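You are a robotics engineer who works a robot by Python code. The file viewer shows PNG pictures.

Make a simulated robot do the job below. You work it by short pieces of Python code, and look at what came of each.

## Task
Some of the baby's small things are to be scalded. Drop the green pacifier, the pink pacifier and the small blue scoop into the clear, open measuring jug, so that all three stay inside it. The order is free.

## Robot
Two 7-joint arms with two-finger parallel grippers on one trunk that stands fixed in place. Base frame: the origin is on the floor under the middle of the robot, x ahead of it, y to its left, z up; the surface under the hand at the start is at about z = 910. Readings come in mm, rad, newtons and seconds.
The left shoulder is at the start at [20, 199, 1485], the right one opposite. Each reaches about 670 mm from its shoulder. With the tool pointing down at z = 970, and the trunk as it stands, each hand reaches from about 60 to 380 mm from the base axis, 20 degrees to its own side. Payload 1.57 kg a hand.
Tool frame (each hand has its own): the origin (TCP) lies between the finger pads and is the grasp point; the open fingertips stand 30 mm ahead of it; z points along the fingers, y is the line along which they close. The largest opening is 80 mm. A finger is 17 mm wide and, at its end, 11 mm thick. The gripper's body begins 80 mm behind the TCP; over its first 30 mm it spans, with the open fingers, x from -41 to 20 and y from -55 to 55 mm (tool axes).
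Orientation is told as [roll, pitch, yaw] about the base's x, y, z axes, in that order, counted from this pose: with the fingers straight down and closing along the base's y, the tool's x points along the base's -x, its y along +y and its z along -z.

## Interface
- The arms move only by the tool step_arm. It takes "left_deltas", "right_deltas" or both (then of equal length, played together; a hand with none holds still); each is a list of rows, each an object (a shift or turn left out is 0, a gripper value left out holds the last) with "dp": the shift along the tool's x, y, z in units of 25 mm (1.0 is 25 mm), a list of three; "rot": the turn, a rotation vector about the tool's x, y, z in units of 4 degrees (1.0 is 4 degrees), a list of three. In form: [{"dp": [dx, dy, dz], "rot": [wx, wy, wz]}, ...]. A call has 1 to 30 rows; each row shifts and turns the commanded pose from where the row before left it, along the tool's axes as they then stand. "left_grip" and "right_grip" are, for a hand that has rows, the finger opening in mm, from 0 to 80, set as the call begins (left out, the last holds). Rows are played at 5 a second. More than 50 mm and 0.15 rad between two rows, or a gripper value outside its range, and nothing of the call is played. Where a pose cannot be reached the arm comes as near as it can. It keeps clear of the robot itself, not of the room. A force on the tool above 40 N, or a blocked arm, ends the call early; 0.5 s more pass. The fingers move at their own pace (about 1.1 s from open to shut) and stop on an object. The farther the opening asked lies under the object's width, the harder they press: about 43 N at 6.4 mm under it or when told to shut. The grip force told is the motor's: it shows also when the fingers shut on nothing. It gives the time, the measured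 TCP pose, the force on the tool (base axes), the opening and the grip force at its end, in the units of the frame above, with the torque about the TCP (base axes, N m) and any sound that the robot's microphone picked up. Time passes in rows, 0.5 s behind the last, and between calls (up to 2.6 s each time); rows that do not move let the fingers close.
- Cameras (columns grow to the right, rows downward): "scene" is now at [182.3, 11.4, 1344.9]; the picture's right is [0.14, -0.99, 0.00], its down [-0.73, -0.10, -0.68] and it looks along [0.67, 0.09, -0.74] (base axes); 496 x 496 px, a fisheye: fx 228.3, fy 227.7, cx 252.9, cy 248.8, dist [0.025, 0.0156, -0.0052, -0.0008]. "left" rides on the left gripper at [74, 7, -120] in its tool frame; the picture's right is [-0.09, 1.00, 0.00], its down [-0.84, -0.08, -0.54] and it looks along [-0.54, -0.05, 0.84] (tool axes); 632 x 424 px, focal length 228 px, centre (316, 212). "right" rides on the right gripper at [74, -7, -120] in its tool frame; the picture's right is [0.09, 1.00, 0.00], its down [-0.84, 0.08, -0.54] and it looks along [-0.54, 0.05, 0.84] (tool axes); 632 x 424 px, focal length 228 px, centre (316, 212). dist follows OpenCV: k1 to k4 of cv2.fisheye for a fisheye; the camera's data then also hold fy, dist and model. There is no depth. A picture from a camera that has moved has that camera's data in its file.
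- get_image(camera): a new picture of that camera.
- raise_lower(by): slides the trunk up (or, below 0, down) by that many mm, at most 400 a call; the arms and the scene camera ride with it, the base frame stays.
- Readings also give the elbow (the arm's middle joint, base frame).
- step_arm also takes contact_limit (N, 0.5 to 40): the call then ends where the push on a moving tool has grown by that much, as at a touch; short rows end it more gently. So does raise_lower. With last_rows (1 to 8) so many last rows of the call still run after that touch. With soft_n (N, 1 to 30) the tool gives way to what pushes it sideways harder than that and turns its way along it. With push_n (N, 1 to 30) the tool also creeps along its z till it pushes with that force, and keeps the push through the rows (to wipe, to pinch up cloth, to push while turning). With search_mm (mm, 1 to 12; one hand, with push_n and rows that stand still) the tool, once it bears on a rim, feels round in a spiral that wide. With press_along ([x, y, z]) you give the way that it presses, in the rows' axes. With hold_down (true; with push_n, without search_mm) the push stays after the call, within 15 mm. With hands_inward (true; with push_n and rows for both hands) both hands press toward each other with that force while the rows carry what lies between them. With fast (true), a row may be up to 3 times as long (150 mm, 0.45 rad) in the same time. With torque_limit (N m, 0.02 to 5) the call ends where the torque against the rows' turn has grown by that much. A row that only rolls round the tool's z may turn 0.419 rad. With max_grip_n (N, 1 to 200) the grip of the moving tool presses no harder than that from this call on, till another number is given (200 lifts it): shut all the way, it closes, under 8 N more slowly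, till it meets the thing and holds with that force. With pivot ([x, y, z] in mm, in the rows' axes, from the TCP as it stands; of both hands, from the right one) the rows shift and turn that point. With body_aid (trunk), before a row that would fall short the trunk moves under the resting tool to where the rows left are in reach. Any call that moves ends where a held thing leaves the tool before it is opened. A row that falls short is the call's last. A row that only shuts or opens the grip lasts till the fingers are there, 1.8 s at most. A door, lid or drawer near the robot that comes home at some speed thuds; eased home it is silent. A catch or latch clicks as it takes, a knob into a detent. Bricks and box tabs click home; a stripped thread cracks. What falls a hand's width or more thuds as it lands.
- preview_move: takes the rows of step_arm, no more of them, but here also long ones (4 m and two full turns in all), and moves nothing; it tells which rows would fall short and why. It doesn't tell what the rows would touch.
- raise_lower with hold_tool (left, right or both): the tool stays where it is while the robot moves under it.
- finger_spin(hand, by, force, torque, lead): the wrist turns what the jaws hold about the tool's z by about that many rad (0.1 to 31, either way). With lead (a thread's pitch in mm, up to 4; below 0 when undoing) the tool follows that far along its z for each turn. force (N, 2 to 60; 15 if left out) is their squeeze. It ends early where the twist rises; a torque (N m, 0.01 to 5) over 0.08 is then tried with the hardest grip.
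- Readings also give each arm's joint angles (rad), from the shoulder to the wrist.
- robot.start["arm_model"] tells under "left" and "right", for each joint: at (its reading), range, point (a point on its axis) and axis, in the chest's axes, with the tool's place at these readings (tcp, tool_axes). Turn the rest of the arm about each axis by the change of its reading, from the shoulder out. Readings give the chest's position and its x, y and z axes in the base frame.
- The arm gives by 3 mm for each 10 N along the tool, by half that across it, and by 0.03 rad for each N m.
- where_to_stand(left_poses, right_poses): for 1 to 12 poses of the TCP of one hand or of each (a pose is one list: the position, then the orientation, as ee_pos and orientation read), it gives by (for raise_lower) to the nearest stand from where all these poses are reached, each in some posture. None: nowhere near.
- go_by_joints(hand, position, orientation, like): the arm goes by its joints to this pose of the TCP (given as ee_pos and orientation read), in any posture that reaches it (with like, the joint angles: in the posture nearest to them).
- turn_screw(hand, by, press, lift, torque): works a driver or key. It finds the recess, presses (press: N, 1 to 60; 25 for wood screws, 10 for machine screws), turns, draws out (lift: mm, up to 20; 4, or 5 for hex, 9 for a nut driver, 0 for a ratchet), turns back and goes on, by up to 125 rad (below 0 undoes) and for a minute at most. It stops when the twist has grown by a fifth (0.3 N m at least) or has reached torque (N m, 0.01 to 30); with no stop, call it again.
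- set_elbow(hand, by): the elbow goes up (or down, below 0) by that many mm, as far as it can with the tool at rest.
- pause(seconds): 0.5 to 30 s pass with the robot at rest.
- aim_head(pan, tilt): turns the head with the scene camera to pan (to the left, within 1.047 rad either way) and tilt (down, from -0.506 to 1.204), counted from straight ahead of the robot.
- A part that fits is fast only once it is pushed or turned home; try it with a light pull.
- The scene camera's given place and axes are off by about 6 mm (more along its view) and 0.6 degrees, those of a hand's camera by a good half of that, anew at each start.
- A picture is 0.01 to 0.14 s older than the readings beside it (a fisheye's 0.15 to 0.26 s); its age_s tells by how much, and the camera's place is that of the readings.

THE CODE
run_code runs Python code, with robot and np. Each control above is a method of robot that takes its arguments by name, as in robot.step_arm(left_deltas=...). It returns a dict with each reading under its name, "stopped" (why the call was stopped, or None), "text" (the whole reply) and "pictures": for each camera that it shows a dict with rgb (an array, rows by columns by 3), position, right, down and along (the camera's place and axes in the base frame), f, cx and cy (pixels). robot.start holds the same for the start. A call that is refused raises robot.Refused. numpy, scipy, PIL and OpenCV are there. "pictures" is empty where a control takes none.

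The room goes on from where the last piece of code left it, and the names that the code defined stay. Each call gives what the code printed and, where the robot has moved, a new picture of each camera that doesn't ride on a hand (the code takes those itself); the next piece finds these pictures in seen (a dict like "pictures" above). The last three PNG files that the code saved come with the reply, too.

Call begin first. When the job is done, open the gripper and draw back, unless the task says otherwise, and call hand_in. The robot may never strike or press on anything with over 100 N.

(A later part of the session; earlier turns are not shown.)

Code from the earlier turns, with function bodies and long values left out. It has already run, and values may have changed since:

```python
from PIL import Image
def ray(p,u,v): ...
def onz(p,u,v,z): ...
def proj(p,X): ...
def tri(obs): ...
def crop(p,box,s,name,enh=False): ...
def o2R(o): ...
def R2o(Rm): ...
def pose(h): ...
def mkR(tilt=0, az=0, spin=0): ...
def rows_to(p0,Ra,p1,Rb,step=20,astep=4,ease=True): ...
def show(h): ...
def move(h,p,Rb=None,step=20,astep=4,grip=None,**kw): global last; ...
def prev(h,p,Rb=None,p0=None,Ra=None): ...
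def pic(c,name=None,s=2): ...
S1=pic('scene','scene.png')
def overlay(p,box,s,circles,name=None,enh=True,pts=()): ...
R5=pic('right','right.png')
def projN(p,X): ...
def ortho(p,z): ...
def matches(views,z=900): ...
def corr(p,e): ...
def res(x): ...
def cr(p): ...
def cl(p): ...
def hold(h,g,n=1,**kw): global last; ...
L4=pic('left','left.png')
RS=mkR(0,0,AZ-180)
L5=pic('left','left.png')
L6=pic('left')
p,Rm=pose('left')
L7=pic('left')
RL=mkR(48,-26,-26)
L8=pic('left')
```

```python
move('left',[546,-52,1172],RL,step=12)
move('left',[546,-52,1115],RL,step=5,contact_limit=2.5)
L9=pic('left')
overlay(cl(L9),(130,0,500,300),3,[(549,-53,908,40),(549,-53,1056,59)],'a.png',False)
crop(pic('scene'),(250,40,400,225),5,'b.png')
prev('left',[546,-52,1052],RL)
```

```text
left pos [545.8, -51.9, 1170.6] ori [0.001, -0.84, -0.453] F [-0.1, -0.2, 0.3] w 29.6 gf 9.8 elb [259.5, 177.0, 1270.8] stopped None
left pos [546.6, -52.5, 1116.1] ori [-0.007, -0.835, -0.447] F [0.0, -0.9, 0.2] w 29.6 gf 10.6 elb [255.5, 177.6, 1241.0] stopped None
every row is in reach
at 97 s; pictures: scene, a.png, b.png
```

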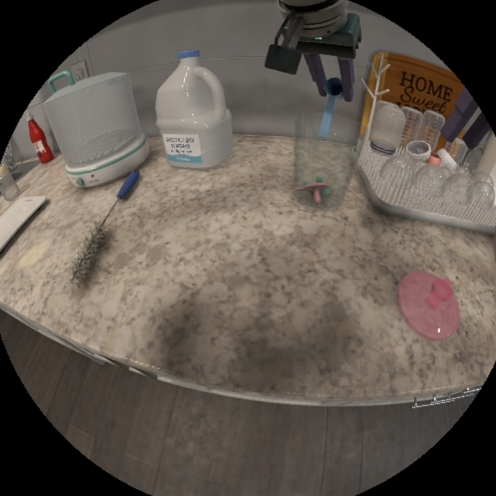

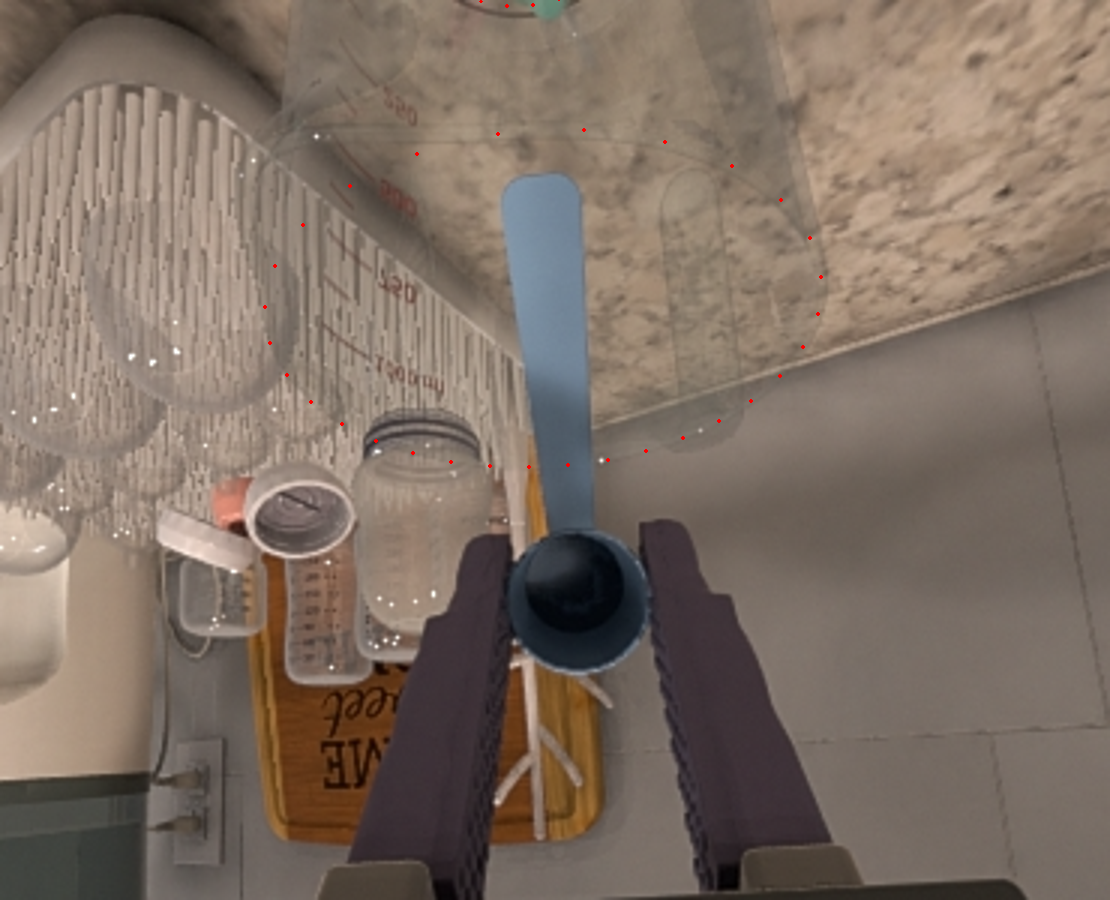

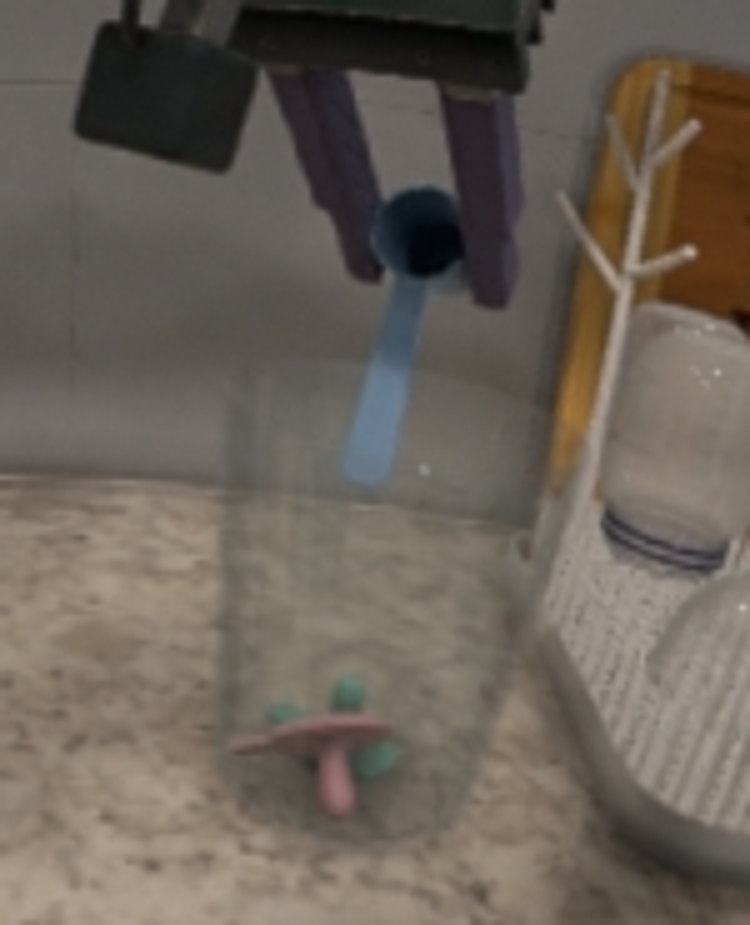

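```python
move('left',[546,-52,1050],RL,step=4,contact_limit=2.5)
L10=pic('left')
overlay(cl(L10),(130,0,500,300),3,[(549,-53,908,40),(549,-53,1056,59)],'a.png',False)
crop(pic('scene'),(250,40,400,225),5,'b.png')
```

```text
left pos [545.6, -52.3, 1049.5] ori [0.001, -0.841, -0.452] F [0.7, -0.2, -1.0] w 29.6 gf 10.0 elb [247.5, 170.0, 1212.5] stopped None
at 101 s; pictures: scene, a.png, b.png
```

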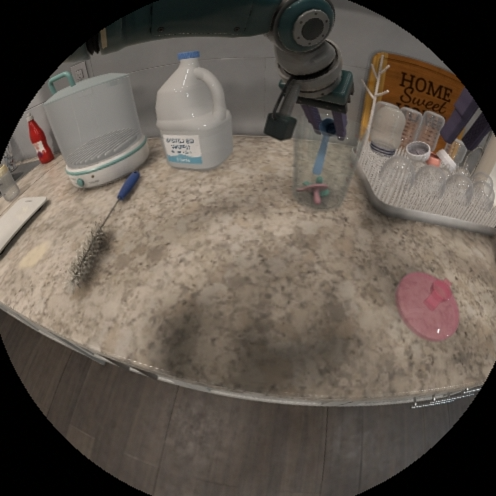

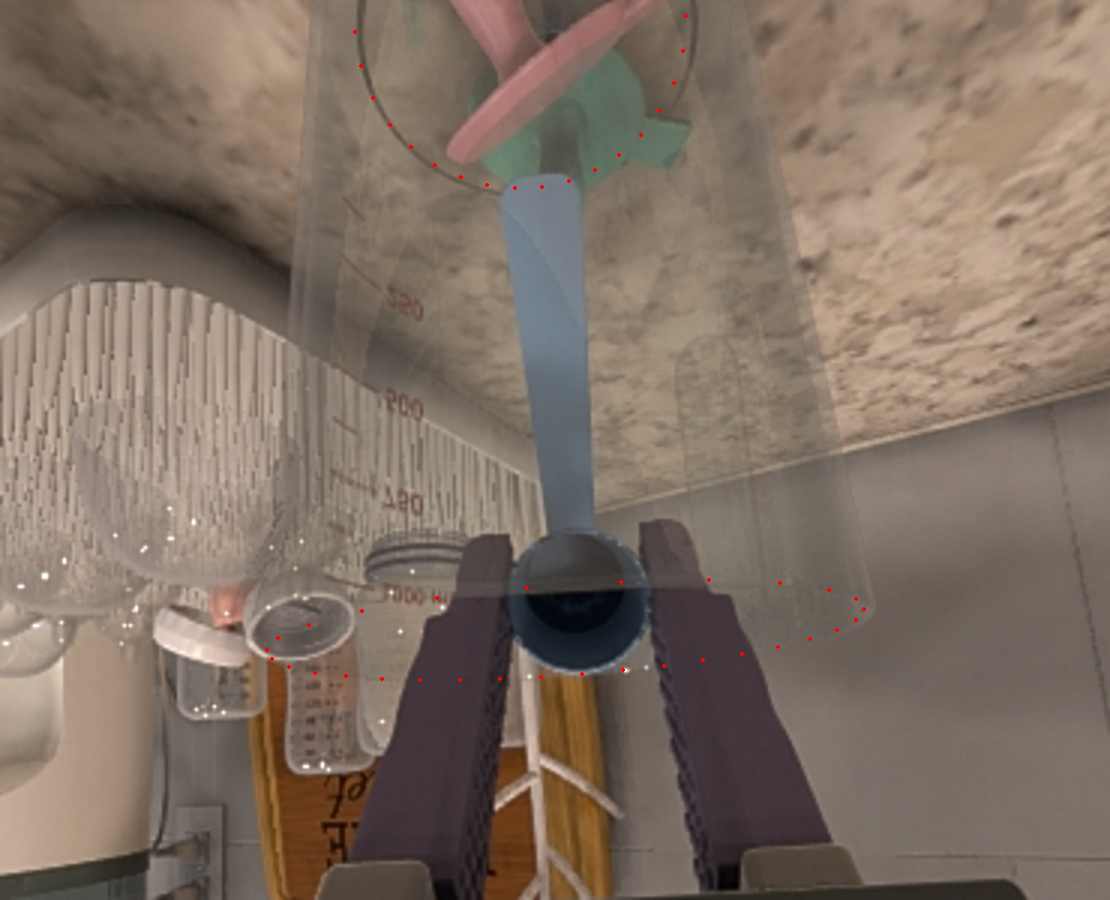

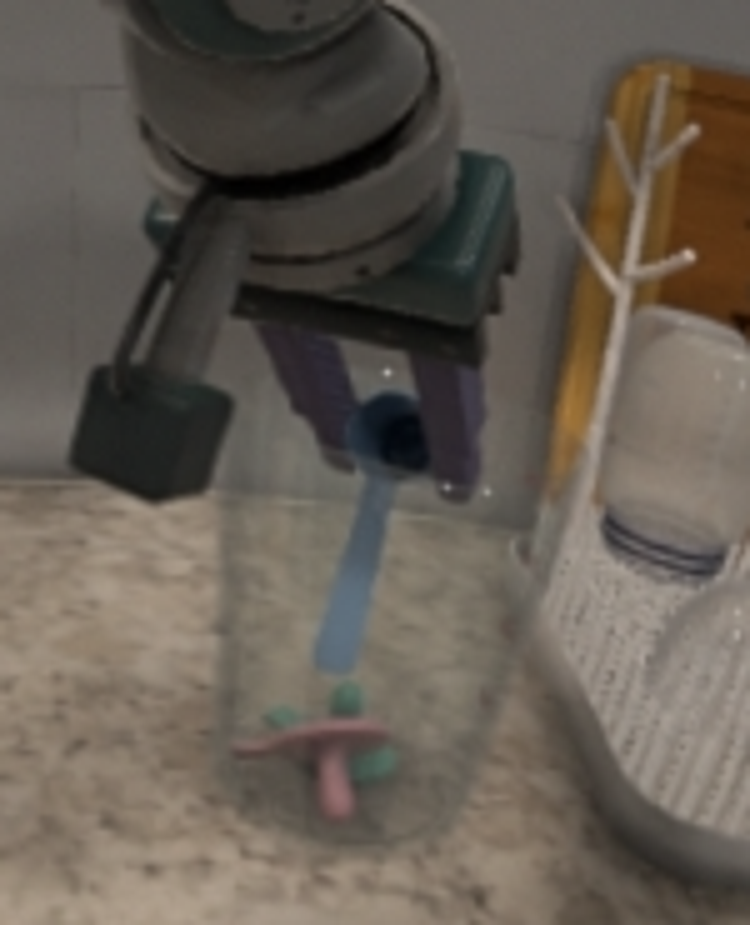

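```python
hold('left',40,1)
hold('left',40,5)
L11=pic('left')
overlay(cl(L11),(130,0,500,300),3,[(549,-53,908,40),(549,-53,1056,59)],'a.png',False)
crop(pic('scene'),(250,40,400,225),5,'b.png')
```

```text
left pos [545.7, -52.0, 1049.5] ori [0.012, -0.837, -0.462] F [-0.4, -1.1, 0.1] w 40.6 gf 0.1 elb [246.5, 170.3, 1215.9] stopped None
left pos [545.7, -51.9, 1049.4] ori [0.012, -0.837, -0.46] F [-0.4, -0.4, 0.5] w 40.6 gf 0.0 elb [246.5, 170.3, 1215.9] stopped None
at 103 s; pictures: scene, a.png, b.png
```

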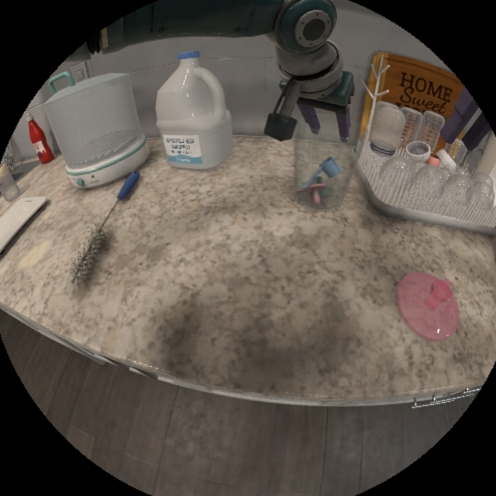

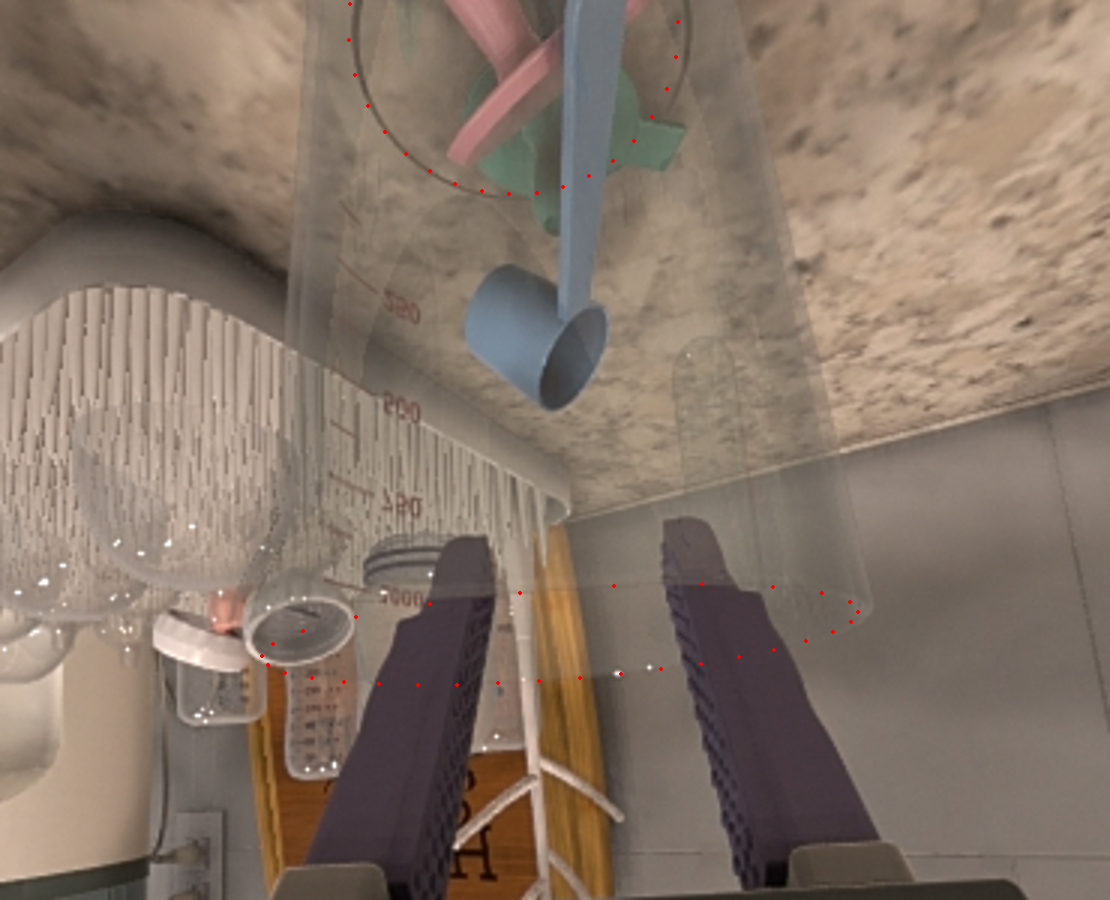

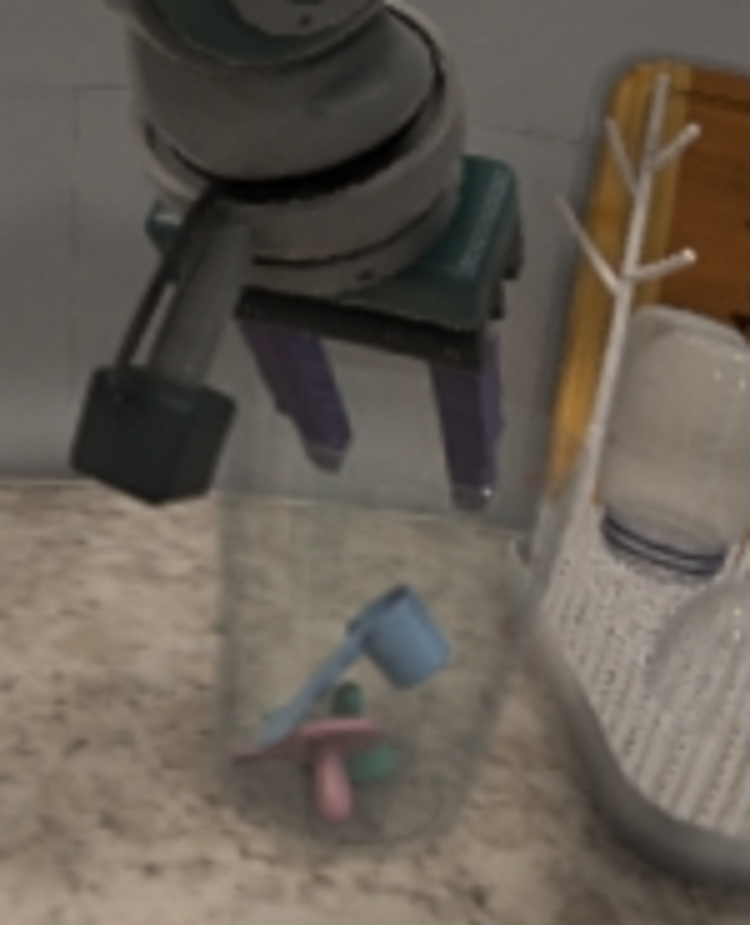

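```python
move('left',[540,-49,1135],RL,step=8)
prev('left',[400,120,1140],mkR(22,-15,-15))
move('left',[400,120,1140],mkR(22,-15,-15),step=18)
hold('left',80,1);hold('right',80,1)
last=robot.pause(seconds=3)
print(last['text'])
SF=pic('scene');RF=pic('right');LF=pic('left')
a=Image.fromarray(S1['rgb']).resize((744,744),Image.LANCZOS);b=Image.fromarray(SF['rgb']).resize((744,744),Image.LANCZOS)
im=Image.new('RGB',(1488,744));im.paste(a,(0,0));im.paste(b,(744,0));im.save('a.png')
overlay(cr(RF),(0,0,632,424),2,[(549,-53,908,40),(549,-53,1056,59)],'b.png',False)
overlay(cl(LF),(0,0,632,424),2,[(549,-53,908,40),(549,-53,1056,59)],'c.png',False)
```

```text
left pos [540.1, -49.4, 1135.3] ori [-0.002, -0.838, -0.455] F [-0.1, -0.2, 0.2] w 40.6 gf 0.0 elb [259.1, 187.3, 1249.4] stopped None
every row is in reach
left pos [402.0, 120.5, 1139.6] ori [-0.005, -0.384, -0.257] F [0.7, -0.1, 0.9] w 40.6 gf 0.1 elb [220.3, 324.9, 1270.5] stopped None
left pos [401.9, 120.5, 1139.6] ori [-0.005, -0.384, -0.257] F [0.0, -0.1, -0.8] w 79.9 gf 0.0 elb [223.4, 324.4, 1269.0] stopped None
right pos [400.5, -180.0, 1132.3] ori [-0.007, -0.349, 0.094] F [0.0, -0.8, -0.3] w 80.0 gf 0.1 elb [199.3, -359.6, 1284.6] stopped None
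time_s: 114.1
left_ee_pos: [401.9, 120.5, 1139.6]
left_orientation: [-0.005, -0.384, -0.257]
left_contact_force: [-0.4, 1.3, -0.1]
left_mean force: [0.07, -0.06, 0.16]
left_torque: [0.0, -0.01, -0.01]
left_gripper_width: 79.9
left_gripper_force: 0.1
left_joint angles: [1.422, 0.665, -1.194, 1.878, 1.239, -1.634, 0.873]
left_elbow: [223.4, 324.4, 1269.0]
right_ee_pos: [400.5, -180.0, 1132.3]
right_orientation: [-0.006, -0.349, 0.093]
right_contact_force: [0.2, -0.2, -0.2]
right_mean force: [0.04, -0.01, 0.03]
right_torque: [0.01, 0.01, 0.0]
right_gripper_width: 80.0
right_gripper_force: 0.1
right_joint angles: [1.525, 0.841, -1.346, 1.892, 1.316, -1.562, 0.932]
right_elbow: [199.3, -359.6, 1284.6]
trunk travel left (down, up): [-661.0, 579.0]
chest position: [1.0, -0.5, 1288.2]
chest axes: [[1.0, 0.0, 0.0], [0.0, 1.0, 0.0], [0.0, 0.0, 1.0]]
head pan, tilt: [0.138, 0.829]
stops so far: 1
at 114 s; pictures: scene, a.png, b.png, c.png
```

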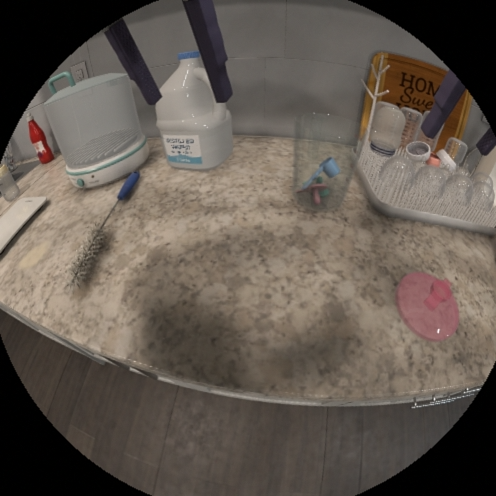

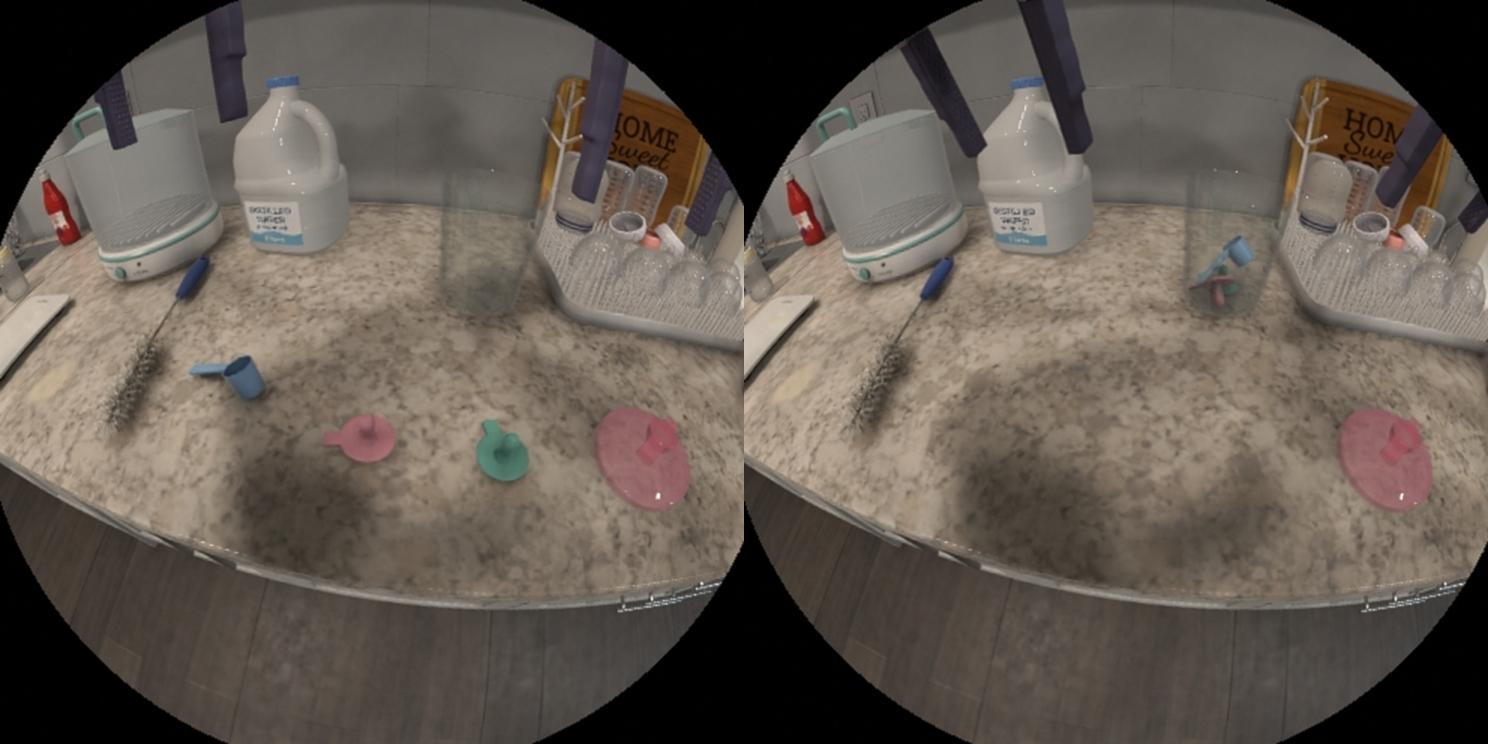

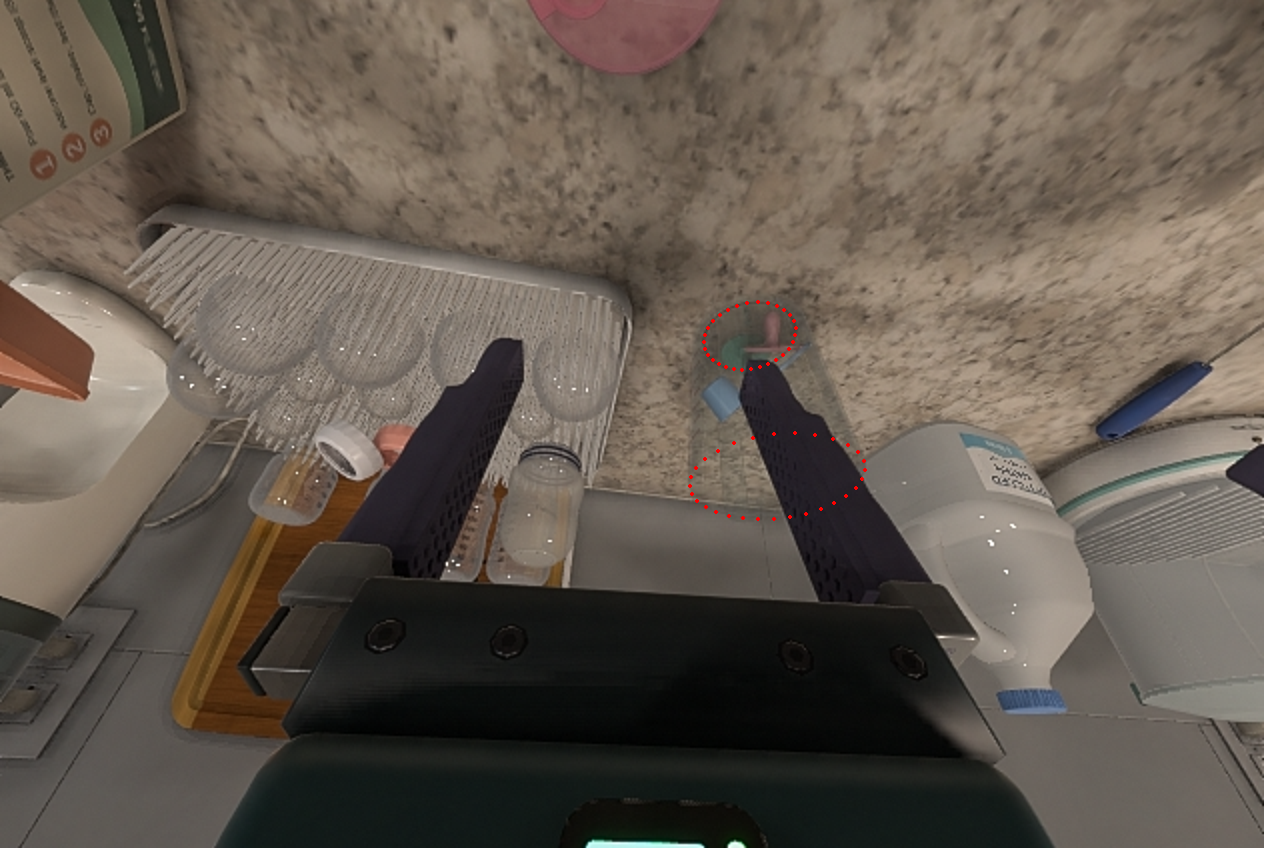

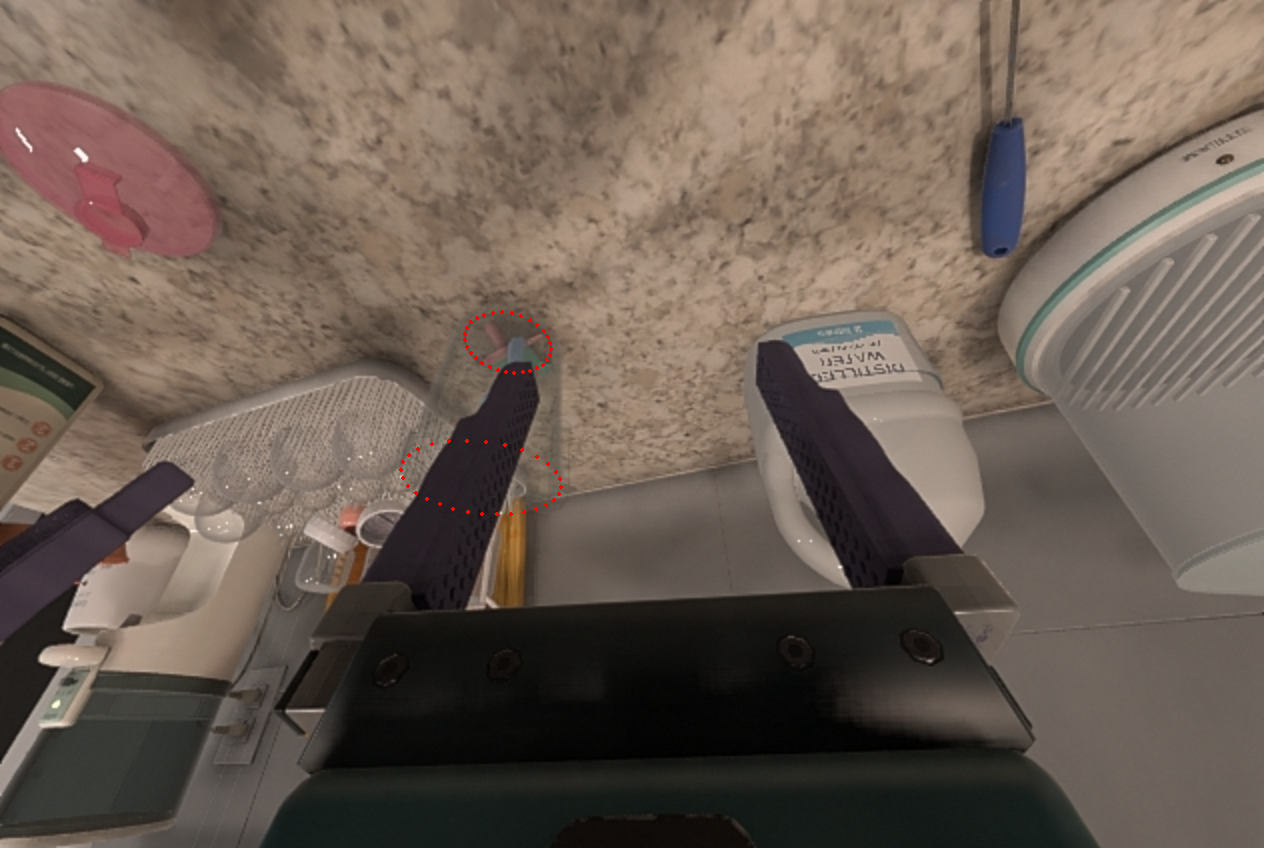

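Request:
hand_in()

```text
Handed in.
```

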